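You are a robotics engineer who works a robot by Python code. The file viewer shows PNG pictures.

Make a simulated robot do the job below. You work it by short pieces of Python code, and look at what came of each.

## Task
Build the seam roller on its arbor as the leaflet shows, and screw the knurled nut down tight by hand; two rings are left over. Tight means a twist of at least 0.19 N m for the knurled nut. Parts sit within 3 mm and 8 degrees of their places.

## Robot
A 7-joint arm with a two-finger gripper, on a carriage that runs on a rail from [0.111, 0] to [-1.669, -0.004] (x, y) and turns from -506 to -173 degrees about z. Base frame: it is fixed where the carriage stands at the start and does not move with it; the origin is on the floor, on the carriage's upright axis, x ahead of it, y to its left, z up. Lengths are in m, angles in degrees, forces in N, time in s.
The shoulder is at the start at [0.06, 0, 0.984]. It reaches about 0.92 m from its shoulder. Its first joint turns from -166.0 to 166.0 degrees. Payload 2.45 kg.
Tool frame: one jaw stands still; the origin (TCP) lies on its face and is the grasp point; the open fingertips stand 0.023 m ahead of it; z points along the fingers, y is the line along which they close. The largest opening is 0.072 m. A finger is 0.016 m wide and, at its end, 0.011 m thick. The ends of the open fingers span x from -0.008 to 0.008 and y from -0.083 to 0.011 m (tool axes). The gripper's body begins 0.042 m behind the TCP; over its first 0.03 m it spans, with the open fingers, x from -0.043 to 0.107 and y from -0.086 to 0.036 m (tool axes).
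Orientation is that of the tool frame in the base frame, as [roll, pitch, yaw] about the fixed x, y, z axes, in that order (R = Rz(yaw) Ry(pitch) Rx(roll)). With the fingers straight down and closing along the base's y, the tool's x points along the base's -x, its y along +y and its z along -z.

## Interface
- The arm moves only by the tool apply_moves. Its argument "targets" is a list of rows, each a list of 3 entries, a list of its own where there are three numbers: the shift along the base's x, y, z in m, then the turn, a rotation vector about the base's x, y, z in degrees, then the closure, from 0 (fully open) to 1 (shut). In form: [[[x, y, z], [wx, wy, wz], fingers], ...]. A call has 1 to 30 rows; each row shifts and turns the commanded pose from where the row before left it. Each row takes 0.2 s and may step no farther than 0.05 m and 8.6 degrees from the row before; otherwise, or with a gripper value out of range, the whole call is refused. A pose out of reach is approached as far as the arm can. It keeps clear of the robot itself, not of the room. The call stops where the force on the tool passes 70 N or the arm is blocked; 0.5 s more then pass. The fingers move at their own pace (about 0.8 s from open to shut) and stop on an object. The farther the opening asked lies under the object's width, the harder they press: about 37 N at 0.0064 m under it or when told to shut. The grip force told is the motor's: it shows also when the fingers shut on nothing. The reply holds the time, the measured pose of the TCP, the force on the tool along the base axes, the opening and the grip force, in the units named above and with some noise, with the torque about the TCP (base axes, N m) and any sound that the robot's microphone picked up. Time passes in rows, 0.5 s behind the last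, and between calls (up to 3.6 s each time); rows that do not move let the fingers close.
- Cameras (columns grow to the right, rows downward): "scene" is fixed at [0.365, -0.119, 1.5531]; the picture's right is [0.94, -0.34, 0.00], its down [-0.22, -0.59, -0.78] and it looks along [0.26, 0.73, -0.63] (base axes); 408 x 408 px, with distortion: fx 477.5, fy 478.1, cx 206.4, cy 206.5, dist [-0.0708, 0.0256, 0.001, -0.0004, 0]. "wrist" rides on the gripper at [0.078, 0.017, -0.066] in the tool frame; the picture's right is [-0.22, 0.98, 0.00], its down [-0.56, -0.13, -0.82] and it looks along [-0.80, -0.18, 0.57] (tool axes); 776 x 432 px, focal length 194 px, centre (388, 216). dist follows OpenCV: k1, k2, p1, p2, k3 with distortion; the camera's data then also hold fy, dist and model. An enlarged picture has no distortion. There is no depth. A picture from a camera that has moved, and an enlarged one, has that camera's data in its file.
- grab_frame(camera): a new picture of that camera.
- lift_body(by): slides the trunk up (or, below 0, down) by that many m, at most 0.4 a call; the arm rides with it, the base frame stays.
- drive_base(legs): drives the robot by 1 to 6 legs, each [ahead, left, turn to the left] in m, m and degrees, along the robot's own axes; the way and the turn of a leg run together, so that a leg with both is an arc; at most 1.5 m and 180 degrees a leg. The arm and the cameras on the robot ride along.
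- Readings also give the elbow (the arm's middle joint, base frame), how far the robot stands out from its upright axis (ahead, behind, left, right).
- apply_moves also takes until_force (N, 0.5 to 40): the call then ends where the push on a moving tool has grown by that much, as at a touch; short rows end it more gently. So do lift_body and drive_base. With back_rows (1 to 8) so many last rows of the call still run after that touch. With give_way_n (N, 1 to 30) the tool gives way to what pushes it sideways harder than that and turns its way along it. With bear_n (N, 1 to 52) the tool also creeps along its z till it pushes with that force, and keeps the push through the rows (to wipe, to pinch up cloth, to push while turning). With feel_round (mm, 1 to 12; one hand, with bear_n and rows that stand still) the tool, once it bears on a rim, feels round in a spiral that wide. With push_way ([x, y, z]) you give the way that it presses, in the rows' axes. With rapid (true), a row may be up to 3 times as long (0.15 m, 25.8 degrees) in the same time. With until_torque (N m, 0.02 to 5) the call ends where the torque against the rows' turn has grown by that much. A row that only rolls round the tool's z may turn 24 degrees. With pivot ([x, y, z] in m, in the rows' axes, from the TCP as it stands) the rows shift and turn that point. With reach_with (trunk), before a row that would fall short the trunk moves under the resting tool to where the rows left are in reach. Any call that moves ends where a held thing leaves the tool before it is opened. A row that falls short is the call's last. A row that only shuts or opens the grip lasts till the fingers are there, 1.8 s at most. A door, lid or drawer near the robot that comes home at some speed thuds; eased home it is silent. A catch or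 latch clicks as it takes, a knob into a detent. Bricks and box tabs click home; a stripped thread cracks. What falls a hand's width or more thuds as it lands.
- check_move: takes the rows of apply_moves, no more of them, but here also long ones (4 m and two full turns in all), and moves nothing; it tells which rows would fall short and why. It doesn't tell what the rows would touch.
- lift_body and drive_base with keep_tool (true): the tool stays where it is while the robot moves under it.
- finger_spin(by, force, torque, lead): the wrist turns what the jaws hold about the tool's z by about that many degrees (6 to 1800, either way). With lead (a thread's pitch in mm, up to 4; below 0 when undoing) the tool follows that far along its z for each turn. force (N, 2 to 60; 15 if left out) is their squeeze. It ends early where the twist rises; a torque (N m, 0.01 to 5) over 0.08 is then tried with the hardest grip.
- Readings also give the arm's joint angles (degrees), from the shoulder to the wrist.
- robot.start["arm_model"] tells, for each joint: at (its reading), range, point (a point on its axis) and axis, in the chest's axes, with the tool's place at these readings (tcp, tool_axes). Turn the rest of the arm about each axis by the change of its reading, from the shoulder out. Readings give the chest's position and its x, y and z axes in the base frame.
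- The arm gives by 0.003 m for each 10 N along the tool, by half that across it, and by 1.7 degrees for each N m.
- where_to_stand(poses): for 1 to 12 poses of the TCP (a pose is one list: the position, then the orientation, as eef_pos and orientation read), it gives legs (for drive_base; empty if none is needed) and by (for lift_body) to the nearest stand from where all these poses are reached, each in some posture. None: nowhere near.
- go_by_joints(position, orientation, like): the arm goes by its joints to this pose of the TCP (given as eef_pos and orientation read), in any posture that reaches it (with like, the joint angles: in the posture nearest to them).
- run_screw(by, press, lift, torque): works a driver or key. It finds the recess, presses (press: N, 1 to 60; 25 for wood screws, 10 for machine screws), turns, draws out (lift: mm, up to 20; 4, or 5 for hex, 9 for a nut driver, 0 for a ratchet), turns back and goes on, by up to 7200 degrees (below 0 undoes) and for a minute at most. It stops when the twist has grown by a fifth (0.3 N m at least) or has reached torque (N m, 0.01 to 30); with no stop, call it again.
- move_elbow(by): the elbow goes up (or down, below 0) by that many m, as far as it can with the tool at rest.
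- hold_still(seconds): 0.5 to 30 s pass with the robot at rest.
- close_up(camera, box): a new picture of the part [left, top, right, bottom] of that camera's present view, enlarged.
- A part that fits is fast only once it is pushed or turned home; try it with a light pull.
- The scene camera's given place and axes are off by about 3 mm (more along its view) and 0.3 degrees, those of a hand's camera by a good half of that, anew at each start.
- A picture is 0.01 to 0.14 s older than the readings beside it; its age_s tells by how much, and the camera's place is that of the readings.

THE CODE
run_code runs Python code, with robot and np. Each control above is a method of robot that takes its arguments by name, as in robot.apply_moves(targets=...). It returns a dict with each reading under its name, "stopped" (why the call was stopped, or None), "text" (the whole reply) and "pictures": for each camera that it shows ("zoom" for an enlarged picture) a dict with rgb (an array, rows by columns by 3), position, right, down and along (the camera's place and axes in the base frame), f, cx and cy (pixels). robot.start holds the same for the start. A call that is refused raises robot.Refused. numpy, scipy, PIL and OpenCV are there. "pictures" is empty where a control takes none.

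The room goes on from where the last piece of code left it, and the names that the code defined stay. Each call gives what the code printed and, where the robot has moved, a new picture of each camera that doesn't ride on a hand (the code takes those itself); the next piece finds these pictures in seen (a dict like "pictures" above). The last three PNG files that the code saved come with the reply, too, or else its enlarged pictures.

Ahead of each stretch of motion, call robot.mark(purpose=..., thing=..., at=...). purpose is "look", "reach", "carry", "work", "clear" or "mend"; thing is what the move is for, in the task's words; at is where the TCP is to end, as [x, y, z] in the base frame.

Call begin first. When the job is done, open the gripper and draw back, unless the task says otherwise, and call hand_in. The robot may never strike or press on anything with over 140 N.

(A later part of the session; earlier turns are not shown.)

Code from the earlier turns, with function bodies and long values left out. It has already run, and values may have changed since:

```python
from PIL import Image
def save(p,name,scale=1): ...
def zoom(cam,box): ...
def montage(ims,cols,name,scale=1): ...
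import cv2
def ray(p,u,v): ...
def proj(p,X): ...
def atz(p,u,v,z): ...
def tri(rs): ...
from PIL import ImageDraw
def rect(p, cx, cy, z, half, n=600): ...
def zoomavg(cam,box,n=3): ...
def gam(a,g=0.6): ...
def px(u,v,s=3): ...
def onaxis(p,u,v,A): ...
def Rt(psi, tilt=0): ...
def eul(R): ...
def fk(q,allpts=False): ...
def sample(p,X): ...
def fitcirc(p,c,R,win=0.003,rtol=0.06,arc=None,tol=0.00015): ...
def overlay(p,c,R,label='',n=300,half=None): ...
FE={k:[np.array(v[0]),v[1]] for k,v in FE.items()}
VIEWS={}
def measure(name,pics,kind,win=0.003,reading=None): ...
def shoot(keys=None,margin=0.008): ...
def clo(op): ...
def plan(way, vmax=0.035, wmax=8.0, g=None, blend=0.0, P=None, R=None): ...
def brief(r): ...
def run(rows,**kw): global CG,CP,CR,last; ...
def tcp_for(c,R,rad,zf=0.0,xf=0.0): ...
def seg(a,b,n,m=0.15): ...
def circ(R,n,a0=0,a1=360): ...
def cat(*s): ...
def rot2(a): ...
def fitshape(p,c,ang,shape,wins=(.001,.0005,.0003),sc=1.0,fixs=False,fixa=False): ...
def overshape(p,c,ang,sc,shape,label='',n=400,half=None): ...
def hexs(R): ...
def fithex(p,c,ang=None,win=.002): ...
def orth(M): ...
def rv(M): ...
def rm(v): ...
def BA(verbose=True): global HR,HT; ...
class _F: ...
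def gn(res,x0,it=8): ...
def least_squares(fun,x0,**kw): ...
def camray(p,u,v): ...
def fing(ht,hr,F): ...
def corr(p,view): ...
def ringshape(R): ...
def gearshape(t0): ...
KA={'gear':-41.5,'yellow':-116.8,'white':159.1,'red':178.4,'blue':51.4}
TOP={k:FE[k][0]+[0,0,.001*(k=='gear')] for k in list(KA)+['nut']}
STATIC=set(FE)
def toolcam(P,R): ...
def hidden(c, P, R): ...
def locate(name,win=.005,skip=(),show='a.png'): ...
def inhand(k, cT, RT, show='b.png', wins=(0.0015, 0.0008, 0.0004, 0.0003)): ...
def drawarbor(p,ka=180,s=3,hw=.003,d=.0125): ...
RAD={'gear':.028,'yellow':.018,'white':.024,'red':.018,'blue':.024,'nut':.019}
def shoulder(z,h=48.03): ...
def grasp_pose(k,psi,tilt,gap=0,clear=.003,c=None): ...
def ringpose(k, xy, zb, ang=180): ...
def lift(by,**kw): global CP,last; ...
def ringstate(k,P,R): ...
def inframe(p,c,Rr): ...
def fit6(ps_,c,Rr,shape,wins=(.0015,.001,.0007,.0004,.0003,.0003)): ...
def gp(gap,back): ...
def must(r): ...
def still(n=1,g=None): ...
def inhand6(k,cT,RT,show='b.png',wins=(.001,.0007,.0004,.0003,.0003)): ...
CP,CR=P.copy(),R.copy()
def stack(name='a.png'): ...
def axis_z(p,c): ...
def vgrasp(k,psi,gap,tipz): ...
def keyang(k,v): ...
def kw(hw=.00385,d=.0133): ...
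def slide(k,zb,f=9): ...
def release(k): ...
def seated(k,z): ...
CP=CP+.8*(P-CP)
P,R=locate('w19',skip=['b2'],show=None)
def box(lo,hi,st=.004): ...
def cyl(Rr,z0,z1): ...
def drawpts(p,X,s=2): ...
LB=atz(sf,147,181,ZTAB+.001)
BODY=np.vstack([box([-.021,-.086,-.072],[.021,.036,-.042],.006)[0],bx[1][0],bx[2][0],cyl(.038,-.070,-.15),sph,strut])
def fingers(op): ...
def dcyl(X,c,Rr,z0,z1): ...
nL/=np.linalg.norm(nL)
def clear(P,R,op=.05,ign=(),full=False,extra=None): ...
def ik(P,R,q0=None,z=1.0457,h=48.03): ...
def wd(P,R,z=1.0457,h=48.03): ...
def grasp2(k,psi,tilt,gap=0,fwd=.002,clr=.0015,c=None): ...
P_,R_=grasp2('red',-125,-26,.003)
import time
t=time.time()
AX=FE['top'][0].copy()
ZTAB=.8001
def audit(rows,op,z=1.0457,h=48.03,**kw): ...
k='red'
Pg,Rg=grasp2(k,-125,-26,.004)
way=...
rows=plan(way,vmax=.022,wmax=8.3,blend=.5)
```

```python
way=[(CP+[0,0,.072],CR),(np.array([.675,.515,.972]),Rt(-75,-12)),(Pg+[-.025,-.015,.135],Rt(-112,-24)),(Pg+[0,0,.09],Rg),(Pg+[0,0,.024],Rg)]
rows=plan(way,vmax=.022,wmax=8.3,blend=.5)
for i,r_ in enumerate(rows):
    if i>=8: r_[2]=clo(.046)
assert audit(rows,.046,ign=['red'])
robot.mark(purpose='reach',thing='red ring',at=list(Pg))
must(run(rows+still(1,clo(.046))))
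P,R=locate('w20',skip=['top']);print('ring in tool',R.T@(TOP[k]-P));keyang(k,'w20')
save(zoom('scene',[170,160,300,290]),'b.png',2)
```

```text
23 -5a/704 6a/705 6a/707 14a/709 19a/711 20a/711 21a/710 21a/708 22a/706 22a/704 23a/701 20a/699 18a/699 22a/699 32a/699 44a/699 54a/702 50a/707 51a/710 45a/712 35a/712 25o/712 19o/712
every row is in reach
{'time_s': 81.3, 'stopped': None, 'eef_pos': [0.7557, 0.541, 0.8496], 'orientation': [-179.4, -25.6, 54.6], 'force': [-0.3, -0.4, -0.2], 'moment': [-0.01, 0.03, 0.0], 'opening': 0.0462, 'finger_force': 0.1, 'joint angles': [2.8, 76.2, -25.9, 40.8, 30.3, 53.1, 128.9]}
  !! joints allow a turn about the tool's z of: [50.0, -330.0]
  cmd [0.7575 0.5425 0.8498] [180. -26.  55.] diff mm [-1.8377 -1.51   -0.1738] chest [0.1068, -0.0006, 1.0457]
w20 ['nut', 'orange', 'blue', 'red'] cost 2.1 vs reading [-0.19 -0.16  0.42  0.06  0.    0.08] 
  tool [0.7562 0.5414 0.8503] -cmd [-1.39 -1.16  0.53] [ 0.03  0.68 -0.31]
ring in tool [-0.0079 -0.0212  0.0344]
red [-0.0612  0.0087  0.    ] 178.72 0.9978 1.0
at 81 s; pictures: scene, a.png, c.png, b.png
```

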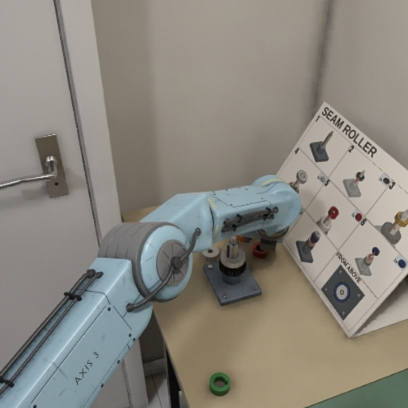

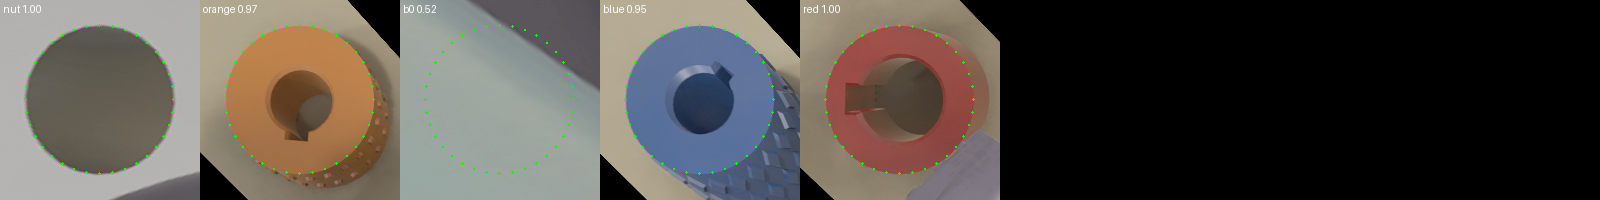

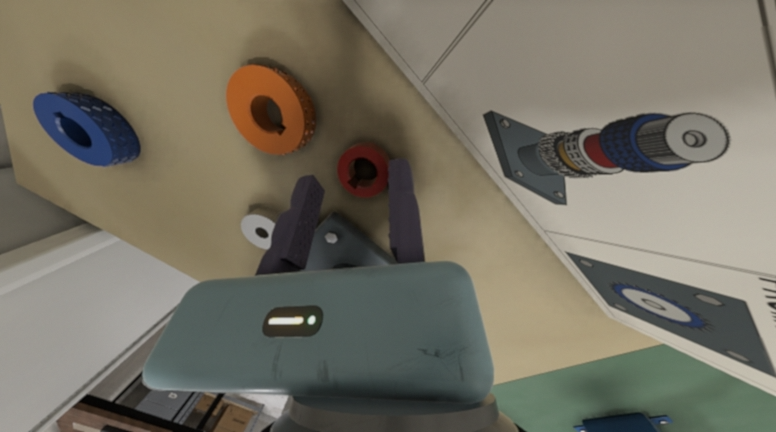

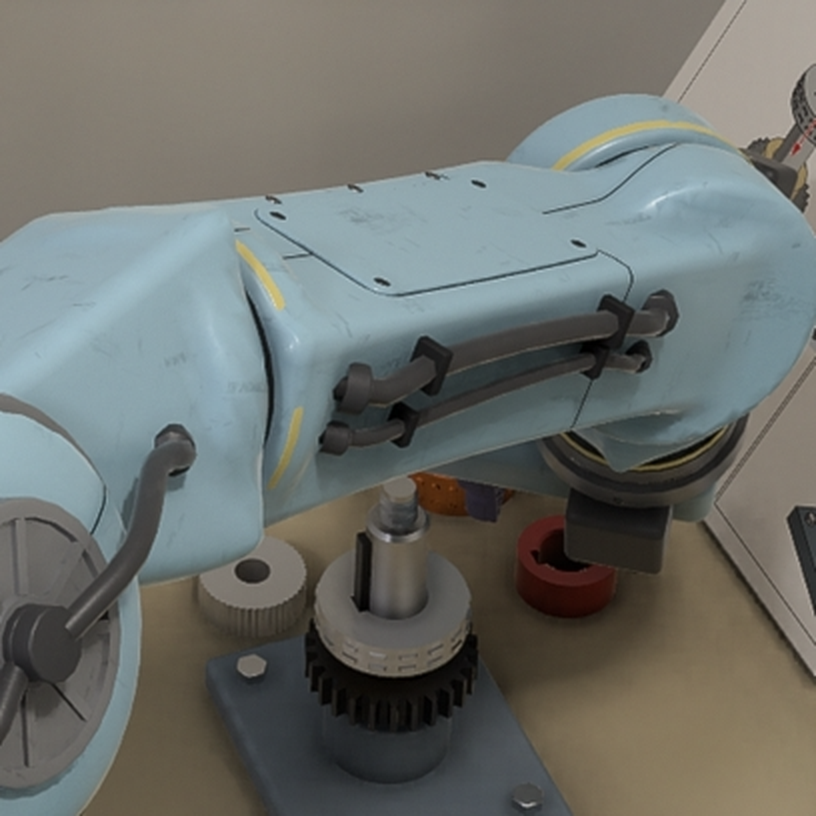

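```python
KA['red']=178.5
CP=CP+np.array([.6,.6,1])*(P-CP)
a=grasp2(k,-125,-26,.003);b=grasp2(k,-125,-26,.0007)
must(run(plan([(a[0]+[0,0,.013],Rg),b],vmax=.005),until_force=5))
P,R=locate('w21',skip=['top','b0'],show=None);ct=R.T@(TOP[k]-P);print('ring in tool',ct,'plan',Rg.T@(TOP[k]-b[0]))
assert np.linalg.norm(ct-Rg.T@(TOP[k]-b[0]))<.0025
must(run(still(1,1.0)));STATIC.discard(k)
cT,RT=inhand(k,ct*[1,0,1]+[0,-.017,0],R.T@rm([0,0,KA[k]]));RT0=RT.copy()
robot.mark(purpose='carry',thing='red ring',at=list(ringpose(k,AX,.8802)[0]))
must(run(plan([(CP+[0,0,.018],CR)],vmax=.006)))
inhand(k,cT,RT,show=None)
cT,RT=inhand6(k,cT,RT)
```

```text
{'time_s': 83.1, 'stopped': None, 'eef_pos': [0.7549, 0.5448, 0.826], 'orientation': [-179.4, -25.6, 54.6], 'force': [-0.4, -0.1, -0.5], 'moment': [-0.01, -0.01, -0.02], 'opening': 0.0462, 'finger_force': 0.0, 'joint angles': [2.9, 78.8, -25.6, 39.1, 31.0, 51.7, 129.6]}
  !! joints allow a turn about the tool's z of: [50.0, -330.0]
  cmd [0.7548 0.5444 0.8258] [180. -26.  55.] diff mm [0.0655 0.3972 0.2262] chest [0.1069, -0.0005, 1.0457]
w21 ['nut', 'orange', 'blue', 'red'] cost 2.0 vs reading [-0.31 -0.06  0.04  0.03  0.04  0.09] 
  tool [0.7546 0.5448 0.8253] -cmd [-0.19  0.4  -0.5 ] [ 0.05  0.64 -0.33]
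ring in tool [ 0.0012 -0.0183  0.011 ] plan [ 0.0013 -0.0187  0.0114]
{'time_s': 83.8, 'stopped': None, 'eef_pos': [0.7545, 0.5453, 0.8256], 'orientation': [-179.5, -25.9, 54.5], 'force': [0.3, 0.2, 1.2], 'moment': [0.04, 0.02, 0.03], 'opening': 0.034, 'finger_force': 36.7, 'joint angles': [2.8, 78.5, -25.4, 39.7, 31.3, 51.0, 129.4]}
  !! mean force: [-0.02, 0.12, 0.9]
  !! joints allow a turn about the tool's z of: [50.0, -330.0]
  cmd [0.7548 0.5444 0.8258] [180. -26.  55.] diff mm [-0.3345  0.8972 -0.1738] chest [0.1068, -0.0006, 1.0457]
inhand red shift mm [ 0.24  0.2  -0.84] ang -0.09 q 0.90 -> [ 0.0005 -0.0171  0.0116]
{'time_s': 85.3, 'stopped': None, 'eef_pos': [0.7549, 0.5455, 0.8435], 'orientation': [-179.5, -25.9, 54.5], 'force': [0.6, 0.3, 0.8], 'moment': [-0.03, -0.04, -0.03], 'opening': 0.034, 'finger_force': 36.2, 'joint angles': [2.5, 76.9, -25.9, 40.3, 30.7, 52.3, 129.3]}
  !! joints allow a turn about the tool's z of: [50.0, -330.0]
  cmd [0.7548 0.5444 0.8438] [180. -26.  55.] diff mm [ 0.0655  1.0972 -0.2738] chest [0.1069, -0.0006, 1.0457]
inhand red shift mm [ 0.04  0.01 -0.09] ang 0.04 q 0.90 -> [ 0.0005 -0.0171  0.0117]
inhand6 [ 0.0005 -0.0171  0.0116] shift [-0.03  0.    0.02] rot(tool) [0.12 0.16 0.1 ] normal [24.67 -0.4 ] q 0.91
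at 85 s; pictures: scene, c.png, b.png
```

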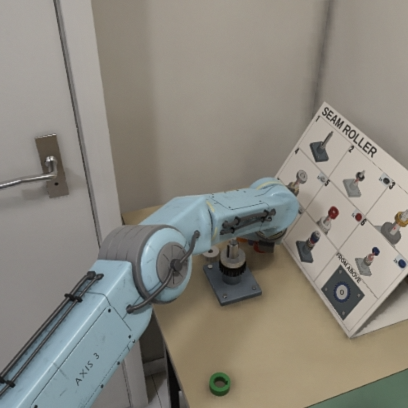

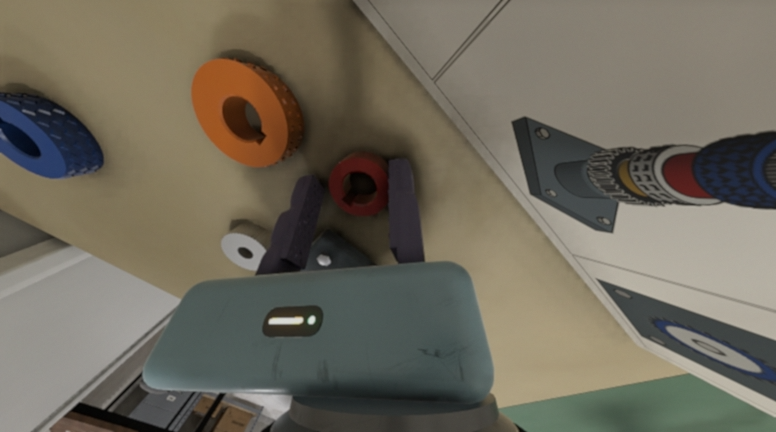

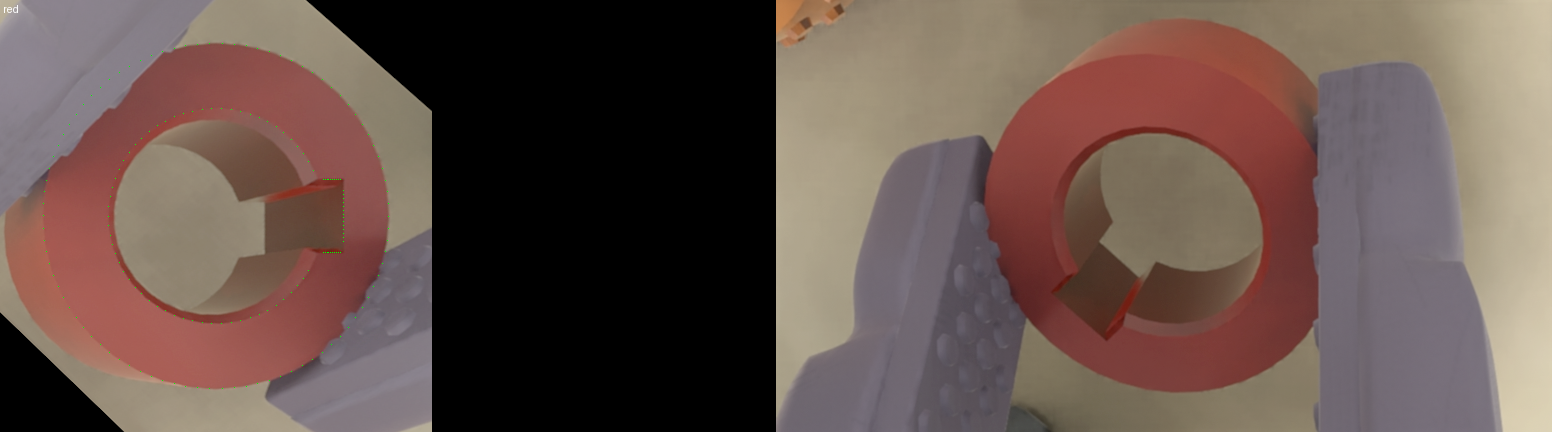

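```python
g0=(CP+CR@cT)[:2]
way=[ringpose(k,g0,.905,179),ringpose(k,g0+.4*(AX[:2]-g0),.944,179.5),ringpose(k,AX,.944,180),ringpose(k,AX,.932)]
rows=plan(way,vmax=.018,blend=.6);assert audit(rows,.034)
must(run(rows+still(1)))
cT,RT=inhand6(k,cT,RT)
P,R=locate('w22',skip=['top']);b=ringstate(k,P,R)
assert np.linalg.norm((b-AX)[:2])<.005
CP=CP+.6*(P-CP)
must(run(plan([ringpose(k,AX,.928),ringpose(k,AX,.9157)],vmax=.006),until_force=5))
P,R=locate('w23');cT,RT=inhand6(k,cT,RT);b=ringstate(k,P,R)
```

```text
15 21o/711 31o/711 38a/711 44a/712 51a/713 56a/711 57a/703 61a/692 56a/680 47a/666 34a/650 23a/633 19a/618 15a/611 13a/609
every row is in reach
{'time_s': 88.5, 'stopped': None, 'eef_pos': [0.6614, 0.4891, 0.9563], 'orientation': [-179.3, -25.6, 55.5], 'force': [-0.4, -0.2, -1.3], 'moment': [0.01, 0.01, 0.02], 'opening': 0.034, 'finger_force': 37.2, 'joint angles': [-2.9, 49.1, -21.1, 80.8, 33.8, 39.5, 121.1]}
  !! joints allow a turn about the tool's z of: [70.0, -360.0]
  cmd [0.6609 0.4876 0.9581] [-179.5611  -25.5076   56.1118] diff mm [ 0.4868  1.4765 -1.8299] chest [0.1082, -0.0005, 1.0451]
inhand6 [ 0.0005 -0.0171  0.0117] shift [-0.06 -0.03  0.11] rot(tool) [0.17 0.04 0.06] normal [24.63 -0.22] q 0.91
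w22 ['nut', 'b0', 'b2'] cost 23.5 vs reading [-0.95 -0.48  0.92 -0.03  0.01 -0.11] 
  tool [0.6603 0.4886 0.9569] -cmd [-0.57  0.97 -1.18] [ 0.22  0.17 -0.53]
ring bottom off axis mm [-0.58  1.23] z 0.9308 keyway 179.49 tilt [ 0.29 -0.35]
{'time_s': 90.0, 'stopped': None, 'eef_pos': [0.6609, 0.4886, 0.9429], 'orientation': [-179.3, -25.6, 55.5], 'force': [-0.1, 0.5, -0.9], 'moment': [-0.01, -0.02, 0.0], 'opening': 0.034, 'finger_force': 36.3, 'joint angles': [-2.4, 50.1, -20.1, 81.3, 35.2, 37.8, 120.3]}
  !! joints allow a turn about the tool's z of: [70.0, -360.0]
  cmd [0.6609 0.4876 0.942 ] [-179.7571  -25.4631   56.1755] diff mm [-0.0182  0.9721  0.8899] chest [0.1081, -0.0005, 1.0451]
w23 ['nut', 'top', 'b0', 'b2'] cost 22.0 vs reading [-1.13 -0.5   0.14 -0.03  0.06 -0.04] 
  tool [0.66  0.488 0.943] -cmd [-0.96  0.37  0.97] [ 0.37  0.22 -0.48]
inhand6 [ 0.0001 -0.0176  0.0118] shift [-0.4  -0.51  0.13] rot(tool) [-2.36  0.76 -1.65] normal [23.9  -3.05] q 0.73
ring bottom off axis mm [-0.77  0.4 ] z 0.9165 keyway 180.00 tilt [-2.56  0.58]
at 90 s; pictures: scene, a.png, c.png, b.png
```

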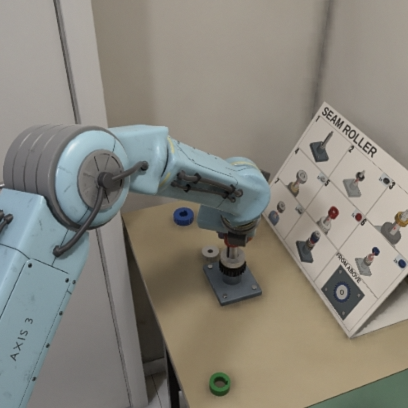

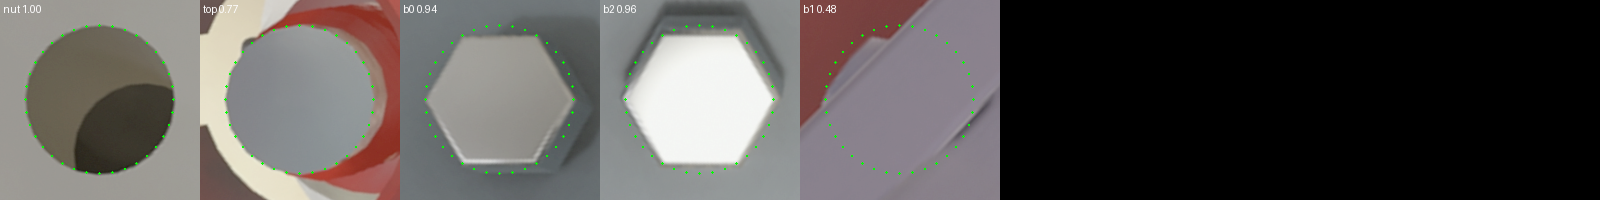

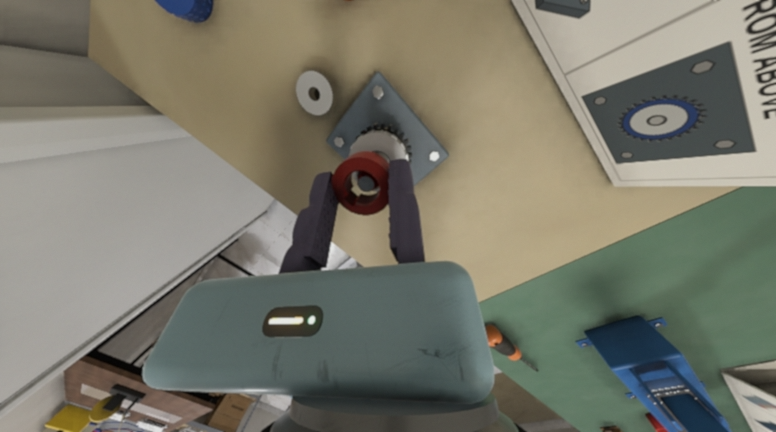

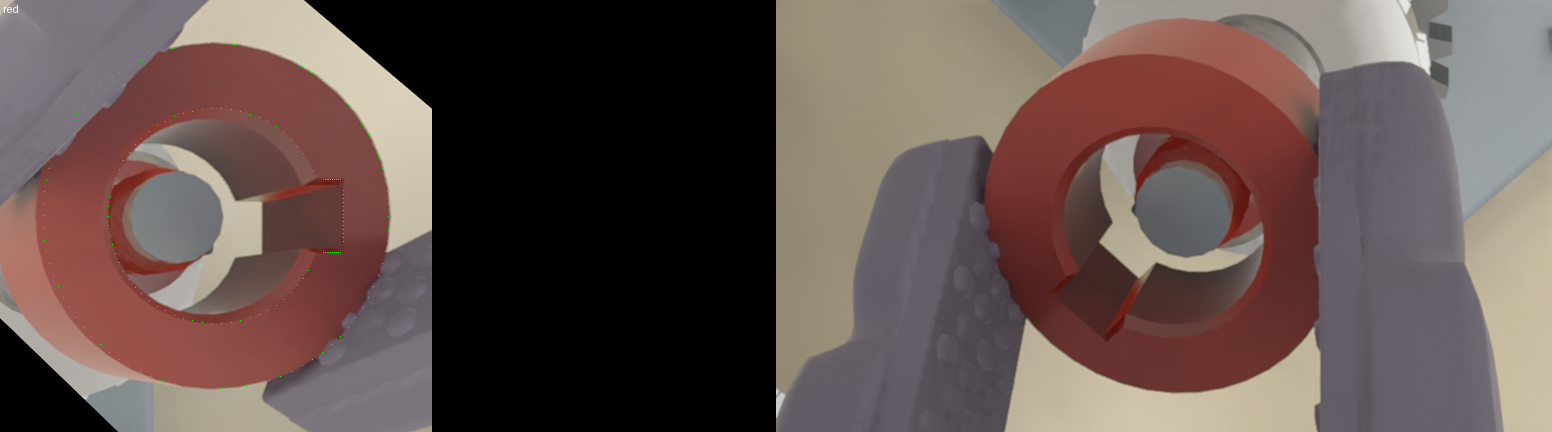

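```python
cT,RT=inhand(k,np.array([.0005,-.0171,.0117]),RT0,wins=(.0004,.0003))
b=ringstate(k,P,R);assert np.linalg.norm((b-AX)[:2])<.002
CP=CP+.8*(P-CP);CR=rm(.5*rv(R@CR.T))@CR
r=slide(k,.8803)
P,R=locate('w24',skip=['top'],show=None);inhand(k,cT,RT,wins=(.0005,.0003));b=ringstate(k,P,R)
if b[2]<.883: release(k);seated(k,.8962)
```

```text
inhand red shift mm [ 0.03  0.01 -0.04] ang -0.01 q 0.91 -> [ 0.0005 -0.0171  0.0117]
ring bottom off axis mm [-0.91  0.54] z 0.9168 keyway 179.52 tilt [ 0.06 -0.01]
{'time_s': 93.3, 'stopped': None, 'eef_pos': [0.6615, 0.487, 0.9063], 'orientation': [-179.2, -25.8, 55.9], 'force': [0.1, 2.4, -0.4], 'moment': [0.03, 0.02, -0.07], 'opening': 0.034, 'finger_force': 37.4, 'joint angles': [-0.6, 52.8, -17.1, 82.1, 38.8, 33.3, 117.6]}
  !! joints allow a turn about the tool's z of: [80.0, -360.0]
  cmd [0.661  0.4876 0.9065] [-179.3894  -25.6693   56.0101] diff mm [ 0.5489 -0.5564 -0.2018] chest [0.1082, -0.0004, 1.0451]
w24 ['nut', 'b0', 'b2'] cost 21.1 vs reading [-0.5   0.3   0.35 -0.    0.01  0.03] 
  tool [0.6608 0.487  0.9065] -cmd [-0.15 -0.55  0.01] [ 0.22  0.06 -0.12]
inhand red shift mm [ 0.05  0.01 -0.19] ang -1.45 q 0.67 -> [ 0.0003 -0.0172  0.0119]
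ring bottom off axis mm [-0.15 -0.42] z 0.8804 keyway 179.88 tilt [ 0.06 -0.22]
{'time_s': 94.4, 'stopped': None, 'eef_pos': [0.662, 0.4854, 0.9065], 'orientation': [-179.2, -25.8, 55.9], 'force': [0.1, 0.5, 0.3], 'moment': [-0.02, 0.01, -0.01], 'opening': 0.0438, 'finger_force': 0.1, 'joint angles': [-0.1, 52.9, -17.1, 81.9, 38.8, 33.5, 117.3]}
  !! joints allow a turn about the tool's z of: [80.0, -360.0]
  cmd [0.6639 0.4856 0.9065] [-179.3894  -25.6693   56.0101] diff mm [-1.862  -0.2132  0.0318] chest [0.108, -0.0006, 1.0451]
red top z (np.float64(0.8957915059497882), np.float64(0.7096418616155015), np.float64(1.0006231779690584)) 0.01742521350622355 0.3388888888888889 want 0.8962
at 94 s; pictures: scene, c.png, b.png, a.png
```

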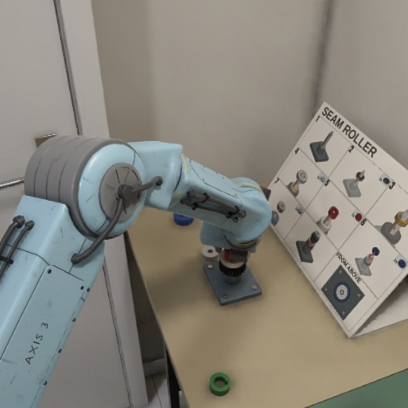

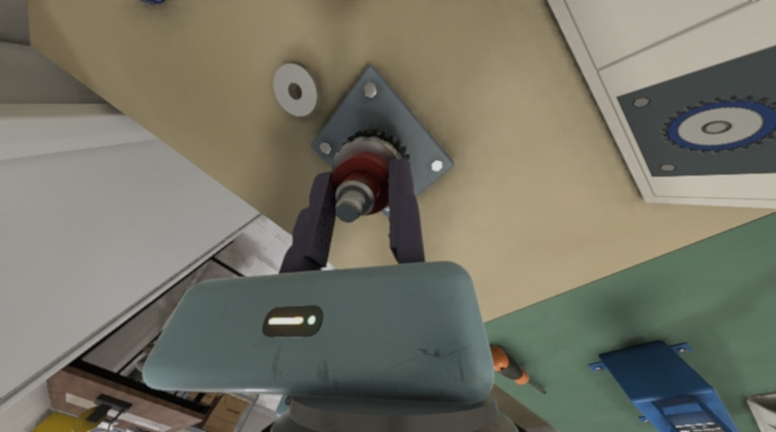

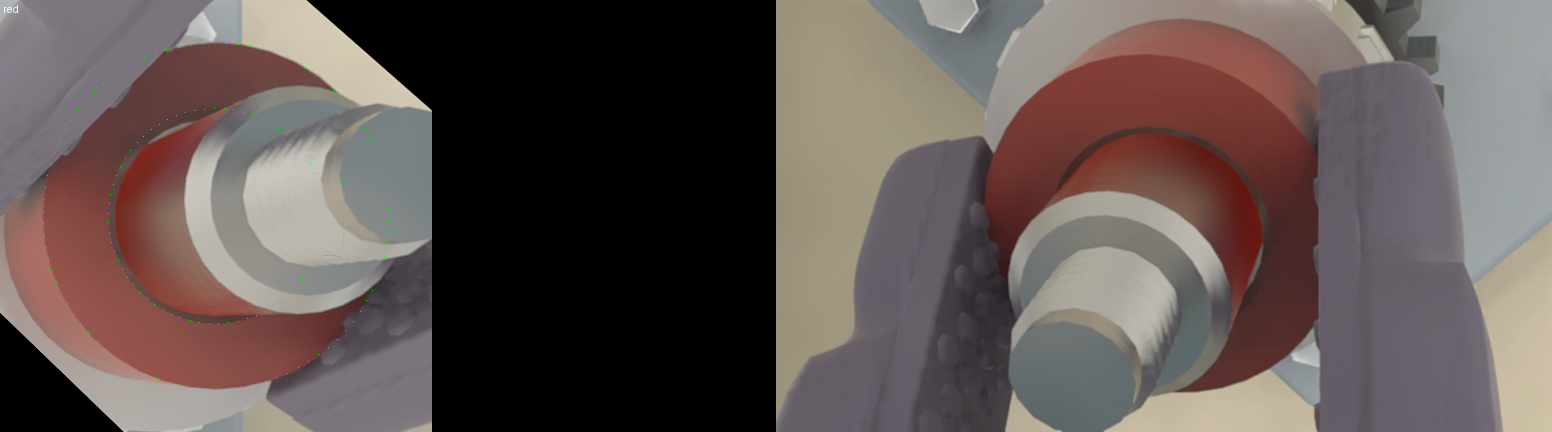

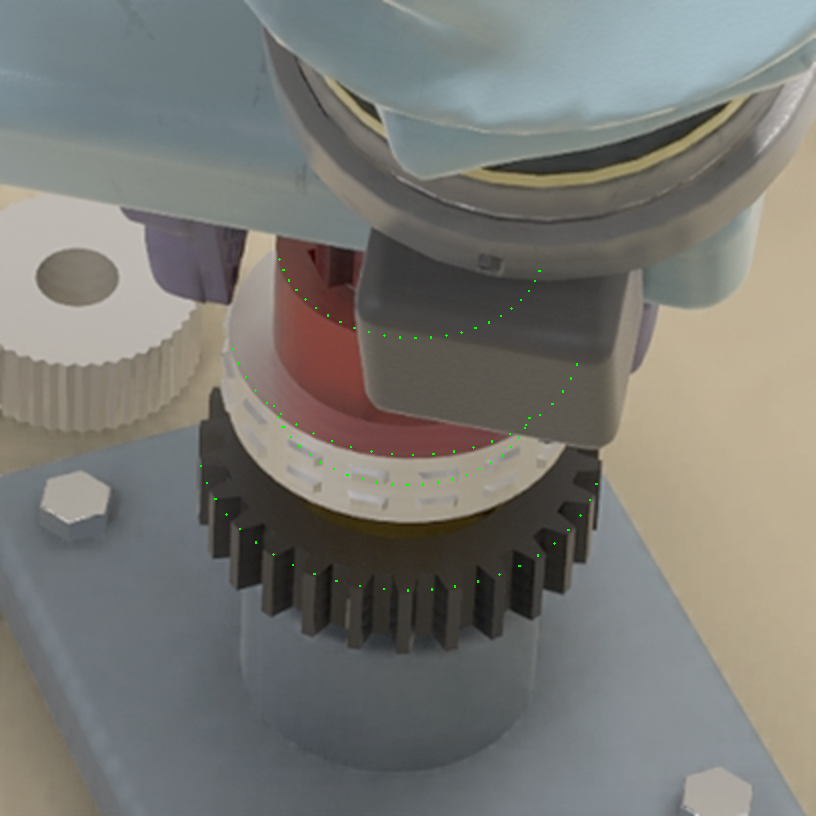

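```python
full=lambda v: corr(dict(f=193.5,cx=388,cy=216),v)
sfull=corr(dict(f=474,cx=206.4,cy=206.5),'scene')
print('handle',tri([ray(sfull,50,165),ray(full('w4'),597,352)]),tri([ray(sfull,50,165),ray(full('w6'),595,348)]))
print('floor line',atz(full('w24'),258,215,0),atz(full('w23'),275,200,0),atz(full('w23'),180,280,0))
p0=robot.start['pictures']['scene'];print([atz(sfull,u,v,z) for u,v,z in[(110,155,1.0),(110,155,.95),(92,0,1.25),(92,0,1.2)]])
RAD['blue']=.0245
for tilt,fw in((-40,.005),(-45,.0045),(-50,.004),(-55,.004)):
  for psi in(-180,-178,-176,-174,-172,-170):
    a=grasp2('blue',psi,tilt,.001,fw);b=grasp2('blue',psi+127.8,tilt,0,fw,c=[AX[0],AX[1],.925+.018])
    za=(a[0]-a[1][:,2]*.1816)[2];zb=(b[0]-b[1][:,2]*.1816)[2]
    print(tilt,psi,'pick z%.3f %.1f %.1f %.1f'%(za,wd(*a,z=1.0)*1e3,wd(*a,z=za)*1e3,wd(*a,z=za,h=62)*1e3),'place z%.3f %.1f %.1f %.1f'%(zb,wd(*b,z=1.0)*1e3,wd(*b,z=zb)*1e3,wd(*b,z=zb,h=32)*1e3),clear(*a,.06,['blue']))
```

```text
handle (array([0.3209, 0.8486, 0.9139]), [np.float64(0.03249895798651324), np.float64(0.03249895798651322)]) (array([0.3466, 0.7364, 1.0188]), [np.float64(0.004096162854773357), np.float64(0.004096162854773326)])
floor line [-0.4203  0.754  -0.    ] [-0.2628  0.7374  0.    ] [-1.7192  0.9815  0.    ]
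[array([0.467 , 0.7572, 1.    ]), array([0.476 , 0.8363, 0.95  ]), array([0.504 , 0.9912, 1.25  ]), array([0.5266, 1.1747, 1.2   ])]
-40 -180 pick z0.964 743.9 743.0 741.3 place z1.088 710.9 705.4 703.2 (np.float64(0.012147467780054044), 'wall')
-40 -178 pick z0.964 740.6 739.7 738.1 place z1.088 715.0 709.6 707.5 (np.float64(0.012808214669327356), 'wall')
-40 -176 pick z0.964 737.3 736.4 734.9 place z1.088 719.1 713.7 711.6 (np.float64(0.013541866470985875), 'wall')
-40 -174 pick z0.964 734.2 733.3 731.8 place z1.088 723.2 717.8 715.8 (np.float64(0.014347529343319398), 'wall')
-40 -172 pick z0.964 731.2 730.3 728.9 place z1.088 727.2 721.8 719.8 (np.float64(0.015224221710221086), 'wall')
-40 -170 pick z0.964 728.4 727.5 726.1 place z1.088 731.2 725.8 723.9 (np.float64(0.016170875457085843), 'wall')
-45 -180 pick z0.952 738.3 736.8 734.8 place z1.077 711.0 706.9 704.4 (np.float64(0.012147467780054044), 'wall')
-45 -178 pick z0.952 734.5 733.0 731.1 place z1.077 715.6 711.5 709.1 (np.float64(0.013013868168739728), 'wall')
-45 -176 pick z0.952 730.8 729.3 727.5 place z1.077 720.2 716.1 713.7 (np.float64(0.013952922912699894), 'wall')
-45 -174 pick z0.952 727.3 725.7 724.0 place z1.077 724.7 720.6 718.3 (np.float64(0.014963487918379537), 'wall')
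-45 -172 pick z0.952 723.9 722.3 720.6 place z1.077 729.1 725.1 722.8 (np.float64(0.016044331967984493), 'wall')
-45 -170 pick z0.952 720.6 719.0 717.4 place z1.077 733.5 729.5 727.2 (np.float64(0.017194138219531974), 'wall')
-50 -180 pick z0.939 733.7 731.2 729.0 place z1.064 711.4 708.5 705.7 (np.float64(0.012147467780054044), 'wall')
-50 -178 pick z0.939 729.4 726.9 724.8 place z1.064 716.4 713.5 710.8 (np.float64(0.013212738782929723), 'wall')
-50 -176 pick z0.939 725.3 722.8 720.8 place z1.064 721.4 718.5 715.8 (np.float64(0.014350421847870054), 'wall')
-50 -174 pick z0.939 721.4 718.8 716.9 place z1.064 726.3 723.4 720.8 (np.float64(0.015559130883307404), 'wall')
-50 -172 pick z0.939 717.5 715.0 713.1 place z1.064 731.1 728.3 725.7 (np.float64(0.016837393263469336), 'wall')
-50 -170 pick z0.939 713.9 711.3 709.5 place z1.064 735.9 733.1 730.5 (np.float64(0.018183651622546537), 'wall')
-55 -180 pick z0.926 730.3 726.5 724.1 place z1.050 711.8 710.0 707.1 (np.float64(0.012147467780054044), 'wall')
-55 -178 pick z0.926 725.6 721.8 719.6 place z1.050 717.2 715.4 712.5 (np.float64(0.013385545362535445), 'wall')
-55 -176 pick z0.926 721.2 717.3 715.1 place z1.050 722.5 720.8 717.9 (np.float64(0.014695824468882956), 'wall')
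-55 -174 pick z0.926 716.8 713.0 710.8 place z1.050 727.8 726.0 723.2 (np.float64(0.01474867942416147), 'table')
-55 -172 pick z0.926 712.6 708.7 706.7 place z1.050 733.0 731.2 728.4 (np.float64(0.01474867942416147), 'table')
-55 -170 pick z0.926 708.6 704.7 702.7 place z1.050 738.1 736.3 733.6 (np.float64(0.01474867942416147), 'table')
at 94 s; pictures: none, as the robot has not moved
```

```python
P,R=locate('w25',skip=['top'],show=None)
def pano(p,az0,az1,e0=-2.,e1=.6,n=900,m=330):
    az=np.radians(np.linspace(az0,az1,n));t=np.linspace(e1,e0,m);A,T=np.meshgrid(az,t);D=np.stack([np.cos(A),np.sin(A),T],-1)
    uv=proj(p,p['position']+D).astype(np.float32);uv[(D@p['along'])<.01]=-10
    im=Image.fromarray(gam(cv2.remap(p['rgb'],uv[...,0]-.5,uv[...,1]-.5,cv2.INTER_CUBIC),.8));d=ImageDraw.Draw(im)
    for a in range(int(min(az0,az1)),int(max(az0,az1))+1,5):
        x=(a-az0)/(az1-az0)*(n-1);d.line([(x,0),(x,8)],fill=(255,0,0));d.text((x-8,9),str(a),fill=(255,0,0))
    return np.array(im)
zd=corr(zoomavg('scene',[0,0,260,260]),'scene')
ims=[pano(zd,105,60,-1.2,-.2)];print('scene',zd['position'])
for v,a0,a1,e0,e1 in(('w6',150,105,-1,.8),('w2',150,105,-1,.8),('w11',135,45,-3,0),('w20',190,145,-1.5,0),('w25',170,125,-2,0),('w0',95,50,-2,0),('w10',135,45,-3,0)):
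    p=corr(VIEWS[v]['full'] if 'full' in VIEWS[v] else None,v) if 'full' in VIEWS[v] else None
    if p is None: continue
    ims.append(pano(p,a0,a1,e0,e1));print(v,p['position'])
montage(ims,2,'a.png')
```

```text
w25 ['nut', 'b0', 'b2', 'b1'] cost 53.7 vs reading [ 0.36 -0.38  0.09 -0.05  0.01 -0.02] 
  tool [0.6638 0.4838 0.9065] -cmd [-0.01 -1.77  0.06] [ 0.11  0.1  -0.1 ]
scene [ 0.3676 -0.116   1.5517]
w6 [0.6748 0.3153 0.8917]
w11 [0.4747 0.5999 0.8898]
w20 [0.7942 0.5662 0.9435]
w25 [0.7013 0.5094 0.9998]
w10 [0.4724 0.6032 0.9046]
at 94 s; pictures: c.png, a.png
```

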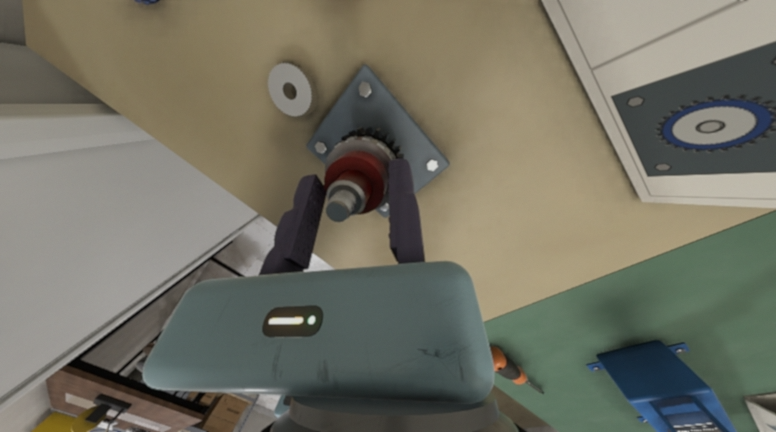

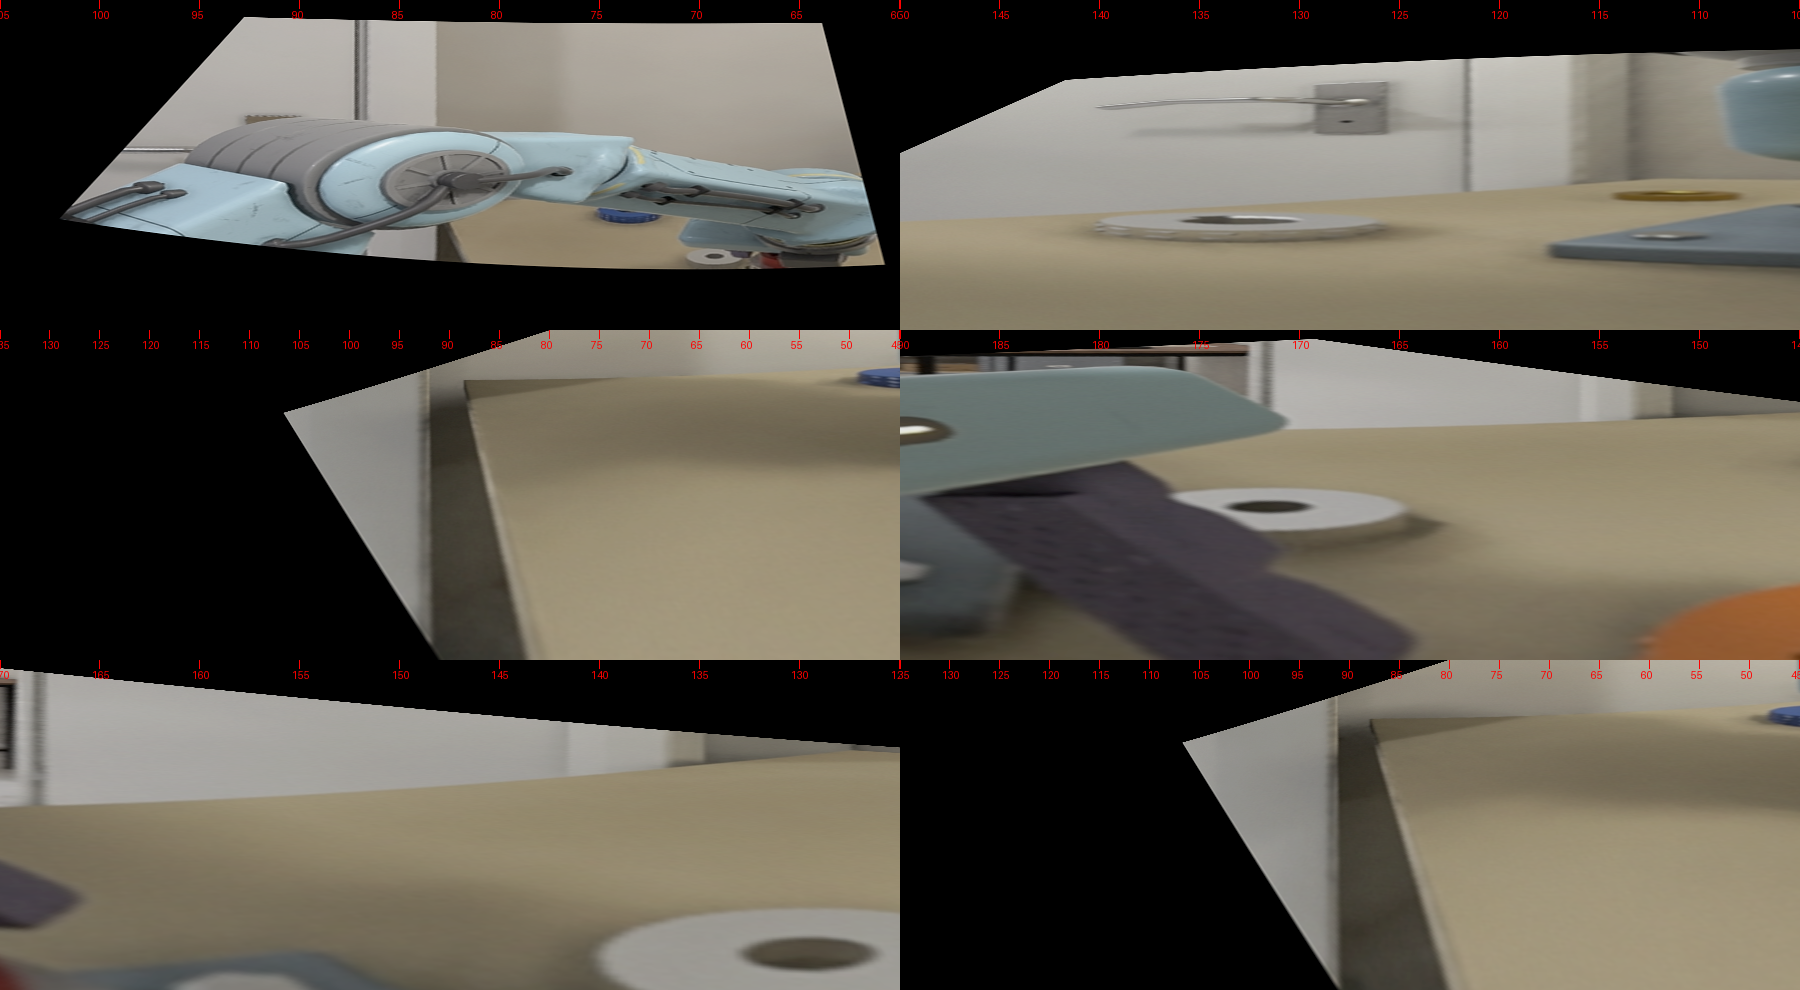

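```python
VIEWS.pop('w25')
_clear=clear
def clear(P,R,op=.05,ign=(),full=False,extra=None):
    B=P+BODY@R.T;X=np.vstack([B,P+fingers(op)@R.T]+([P+extra@R.T] if extra is not None else []))
    Y=B if 'stackf' in ign else X
    d={'table':B[:,2].min()-ZTAB,'wall':.82-X[:,1].max(),'leaf':((X-LB)@nL).min(),'arbor':min(dcyl(Y,AX,.0125,.8,.9142),dcyl(Y,AX,.006,.8,.9272),dcyl(Y,AX,.028,.8,.859),dcyl(Y,AX,.018,.8,.897),dcyl(Y,AX,.025,.8,.915 if full else .881)),
       'plate':np.linalg.norm(np.maximum(abs(X-[AX[0],AX[1],.8])-[.045,.055,.018],0),axis=1).min(),'door':np.hypot(np.maximum(X[:,0]-.468,0),np.maximum(.73-X[:,1],0)).min()}
    for k in('orange','nut','red','blue'):
        if k in STATIC and k not in ign: d[k]=dcyl(X,FE[k][0],RAD.get(k,.025),.8,FE[k][0][2])
    m=min(d,key=d.get);return d[m],m
k='blue'
for tilt in(-36,-40):
  for psi in(-130,-125,-120,-115):
    a=grasp2(k,psi,tilt,.002,.004);print(tilt,psi,round(wd(*a),4),clear(*a,.062,['blue']),ik(*a,[-10,80,0,30,-10,40,150])[0].round())
Pg,Rg=grasp2(k,-123,-39,.005,.004)
way=[(CP+[0,0,.058],CR),(np.array([.645,.60,.962]),Rt(-123.5,-33)),(Pg+[0,-.005,.075],Rg),(Pg+[0,0,.026],Rg)]
rows=plan(way,vmax=.025,wmax=8.3,blend=.6)
for i,r_ in enumerate(rows):
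    if i>=3: r_[2]=clo(.062)
audit(rows,.062)
```

```text
-36 -130 0.7175 (np.float64(0.0400336778797844), 'table') [ -6.  80.   0.  36. -14.  32. 180.]
-36 -125 0.7196 (np.float64(0.0400336778797844), 'table') [ -5.  80.   0.  35.  -7.  33. 168.]
-36 -120 0.7227 (np.float64(0.0400336778797844), 'table') [ -5.  82.  -0.  32.  -1.  36. 158.]
-36 -115 0.7267 (np.float64(0.0400336778797844), 'table') [ -4.  83.  -0.  28.   4.  40. 148.]
-40 -130 0.7073 (np.float64(0.03497159912930625), 'table') [ -6.  78.  -0.  43. -14.  23. 185.]
-40 -125 0.7094 (np.float64(0.03497159912930625), 'table') [ -5.  78.   0.  42.  -3.  23. 170.]
-40 -120 0.7125 (np.float64(0.03497159912930625), 'table') [ -4.  79.  -0.  40.   6.  25. 156.]
-40 -115 0.7167 (np.float64(0.03497159912930625), 'table') [ -4.  80.  -0.  37.  13.  29. 144.]
16 3a/605 8a/607 13a/610 14a/615 25a/623 42a/631 58a/641 61a/650 67a/660 77a/670 85b/681 71b/692 57b/701 36b/707 18b/710 11b/711
every row is in reach
at 94 s; pictures: scene
```

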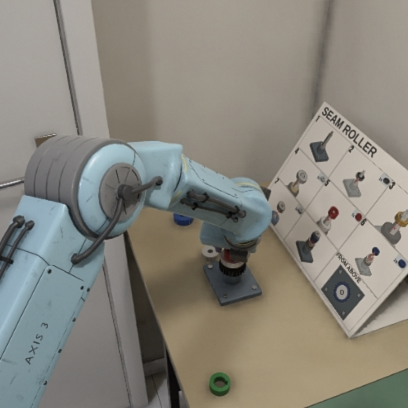

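```python
PS,TL=-117,-39.5
Pg,Rg=grasp2(k,PS,TL,.005,.004)
way=[(CP+[0,0,.058],CR),(np.array([.645,.60,.962]),Rt(-120,-33)),(Pg+[0,-.005,.075],Rg),(Pg+[0,0,.026],Rg)]
rows=plan(way,vmax=.025,wmax=8.3,blend=.6)
for i,r_ in enumerate(rows):
    if i>=3: r_[2]=clo(.062)
assert audit(rows,.062)
assert robot.check_move(targets=rows+[[[0,0,-.026],[0,0,0],0]])['text'].startswith('every')
robot.mark(purpose='reach',thing='blue ring',at=list(Pg))
must(run(rows+still(1,clo(.062))))
P,R=locate('w26',skip=['top']);print('ring in tool',R.T@(TOP[k]-P));keyang(k,'w26');seated('red',.8962)
```

```text
16 3a/605 8a/607 13a/610 14a/616 26a/624 43a/632 57a/642 60a/652 65a/662 75a/672 85a/683 72b/695 57b/705 36b/710 18b/713 11b/714
every row is in reach
{'time_s': 98.1, 'stopped': None, 'eef_pos': [0.6405, 0.7076, 0.85], 'orientation': [-179.9, -39.2, 62.9], 'force': [0.6, 0.4, 0.5], 'moment': [0.04, 0.01, 0.03], 'opening': 0.0616, 'finger_force': 0.1, 'joint angles': [-10.1, 78.5, -21.8, 38.4, 39.2, 35.4, 134.0]}
  !! joints allow a turn about the tool's z of: [40.0, -350.0]
  cmd [0.64   0.707  0.8505] [180.  -39.5  63. ] diff mm [ 0.4547  0.6058 -0.4839] chest [0.1082, -0.0004, 1.0451]
w26 ['orange', 'blue', 'b2'] cost 61.0 vs reading [-0.44 -0.46  0.14  0.09 -0.06  0.06] 
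  tool [0.64   0.7077 0.8499] -cmd [-0.06  0.69 -0.57] [ 0.01  0.12 -0.01]
ring in tool [-0.0146 -0.0291  0.0292]
blue [-0.5871  0.0825  0.    ] 51.87 0.9994 0.83
red top z (np.float64(0.8959788488024942), np.float64(0.2453302622647667), np.float64(1.0003373771393855)) 0.017940540017244964 0.8111111111111111 want 0.8962
at 98 s; pictures: scene, c.png, a.png
```

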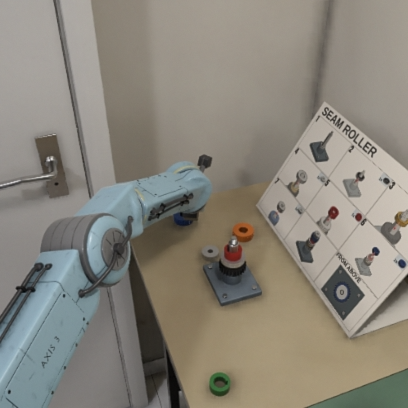

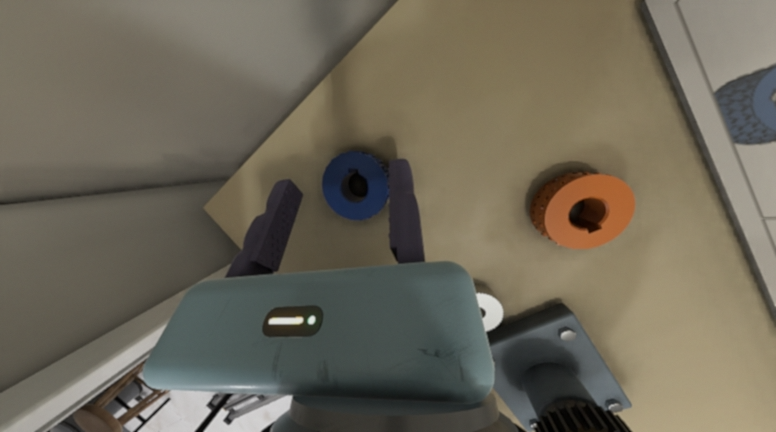

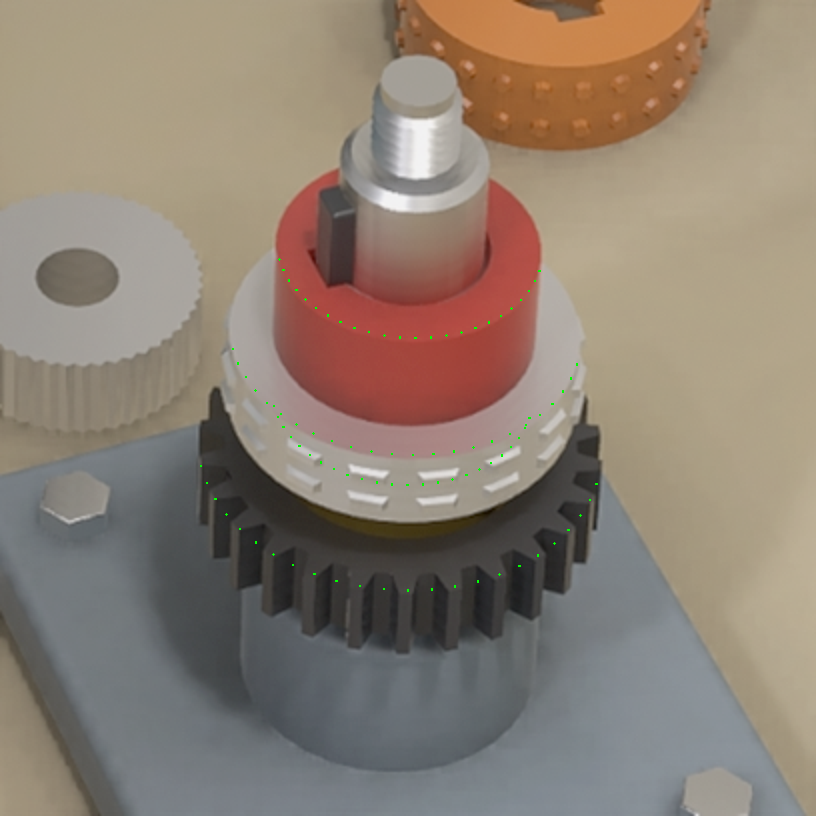

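```python
TOP[k]=TOP[k]+[-.0006,0,0];FE[k][0]=TOP[k].copy();KA[k]=52.0
CP=CP+np.array([.6,.6,1])*(P-CP)
a=grasp2(k,PS,TL,.003,.004);b=grasp2(k,PS,TL,.001,.004)
must(run(plan([(a[0]+[0,0,.014],Rg),b],vmax=.005),until_force=5))
P,R=locate('w27',skip=['top','b0','b2'],show=None);ct=R.T@(TOP[k]-P);print('ring in tool',ct,'plan',Rg.T@(TOP[k]-b[0]))
assert np.linalg.norm(ct-Rg.T@(TOP[k]-b[0]))<.0028
must(run(still(1,1.0)));STATIC.discard(k)
cT,RT=inhand(k,ct*[1,0,1]+[0,-.024,0],R.T@rm([0,0,KA[k]]));RT0=RT.copy()
SPOT=np.array([.555,.612,TOP[k][2]]);d=SPOT-TOP[k]
rows=plan([(CP+[0,0,.014],CR),(CP+d+[0,0,.014],CR),(CP+d+[0,0,.005],CR)],vmax=.014,blend=.5);assert audit(rows,.049)
robot.mark(purpose='carry',thing='blue ring',at=list(CP+d))
must(run(rows))
cT,RT=inhand(k,cT,RT,show=None,wins=(.0005,.0003))
P,R=locate('w28',skip=['top']);b=ringstate(k,P,R)
```

```text
{'time_s': 100.0, 'stopped': None, 'eef_pos': [0.6365, 0.7088, 0.8252], 'orientation': [-179.9, -39.3, 62.8], 'force': [1.0, 0.8, -0.3], 'moment': [-0.02, 0.01, 0.0], 'opening': 0.0616, 'finger_force': 0.0, 'joint angles': [-10.1, 80.8, -21.0, 37.8, 40.2, 33.4, 133.9]}
  !! joints allow a turn about the tool's z of: [40.0, -350.0]
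  cmd [0.6359 0.7088 0.8245] [180.  -39.5  63. ] diff mm [ 0.6188 -0.0102  0.7161] chest [0.1081, -0.0006, 1.0451]
w27 ['nut', 'orange', 'blue'] cost 6.5 vs reading [ 0.11  0.07  0.37  0.04 -0.07  0.16] 
  tool [0.6367 0.7086 0.8247] -cmd [ 0.85 -0.24  0.23] [ 0.05  0.22 -0.02]
ring in tool [ 0.0017 -0.0263  0.01  ] plan [ 0.002  -0.0255  0.0099]
{'time_s': 101.0, 'stopped': None, 'eef_pos': [0.6362, 0.7091, 0.8253], 'orientation': [-179.8, -39.3, 62.9], 'force': [-0.2, 0.6, -0.4], 'moment': [-0.01, 0.01, -0.02], 'opening': 0.0492, 'finger_force': 36.2, 'joint angles': [-10.1, 80.7, -21.0, 37.8, 40.2, 33.3, 133.9]}
  !! mean force: [-0.38, 0.22, 0.23]
  !! joints allow a turn about the tool's z of: [40.0, -350.0]
  cmd [0.6359 0.7088 0.8245] [180.  -39.5  63. ] diff mm [0.3188 0.2898 0.8161] chest [0.1081, -0.0005, 1.0451]
inhand blue shift mm [0.03 0.57 0.4 ] ang -0.09 q 0.90 -> [ 0.002  -0.0246  0.0098]
13 40t/715 47n/711 44n/700 40n/686 39n/673 41n/659 38n/646 31n/632 26n/619 24n/605 24n/593 24n/588 24n/587
every row is in reach
{'time_s': 103.9, 'stopped': None, 'eef_pos': [0.5746, 0.5928, 0.8293], 'orientation': [180.0, -39.2, 62.9], 'force': [-1.1, 0.2, -1.4], 'moment': [-0.02, -0.02, -0.02], 'opening': 0.0492, 'finger_force': 36.3, 'joint angles': [10.9, 61.6, 21.0, 86.5, 50.7, -7.4, 109.8]}
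  !! joints allow a turn about the tool's z of: [100.0, -360.0]
  cmd [0.5742 0.5935 0.8295] [180.  -39.5  63. ] diff mm [ 0.4285 -0.6576 -0.1839] chest [0.1083, -0.0004, 1.0451]
inhand blue shift mm [ 0.04 -0.   -0.01] ang -0.05 q 0.84 -> [ 0.002  -0.0245  0.0098]
w28 ['nut', 'b0', 'b1'] cost 18.8 vs reading [ 0.46 -0.39 -0.3  -0.04  0.    0.03] 
  tool [0.575  0.5923 0.8296] -cmd [ 0.88 -1.13  0.13] [-0.05  0.17 -0.14]
ring bottom off axis mm [-92.91 108.75] z 0.8054 keyway 51.74 tilt [-0.05  0.11]
at 104 s; pictures: scene, b.png, a.png, c.png
```

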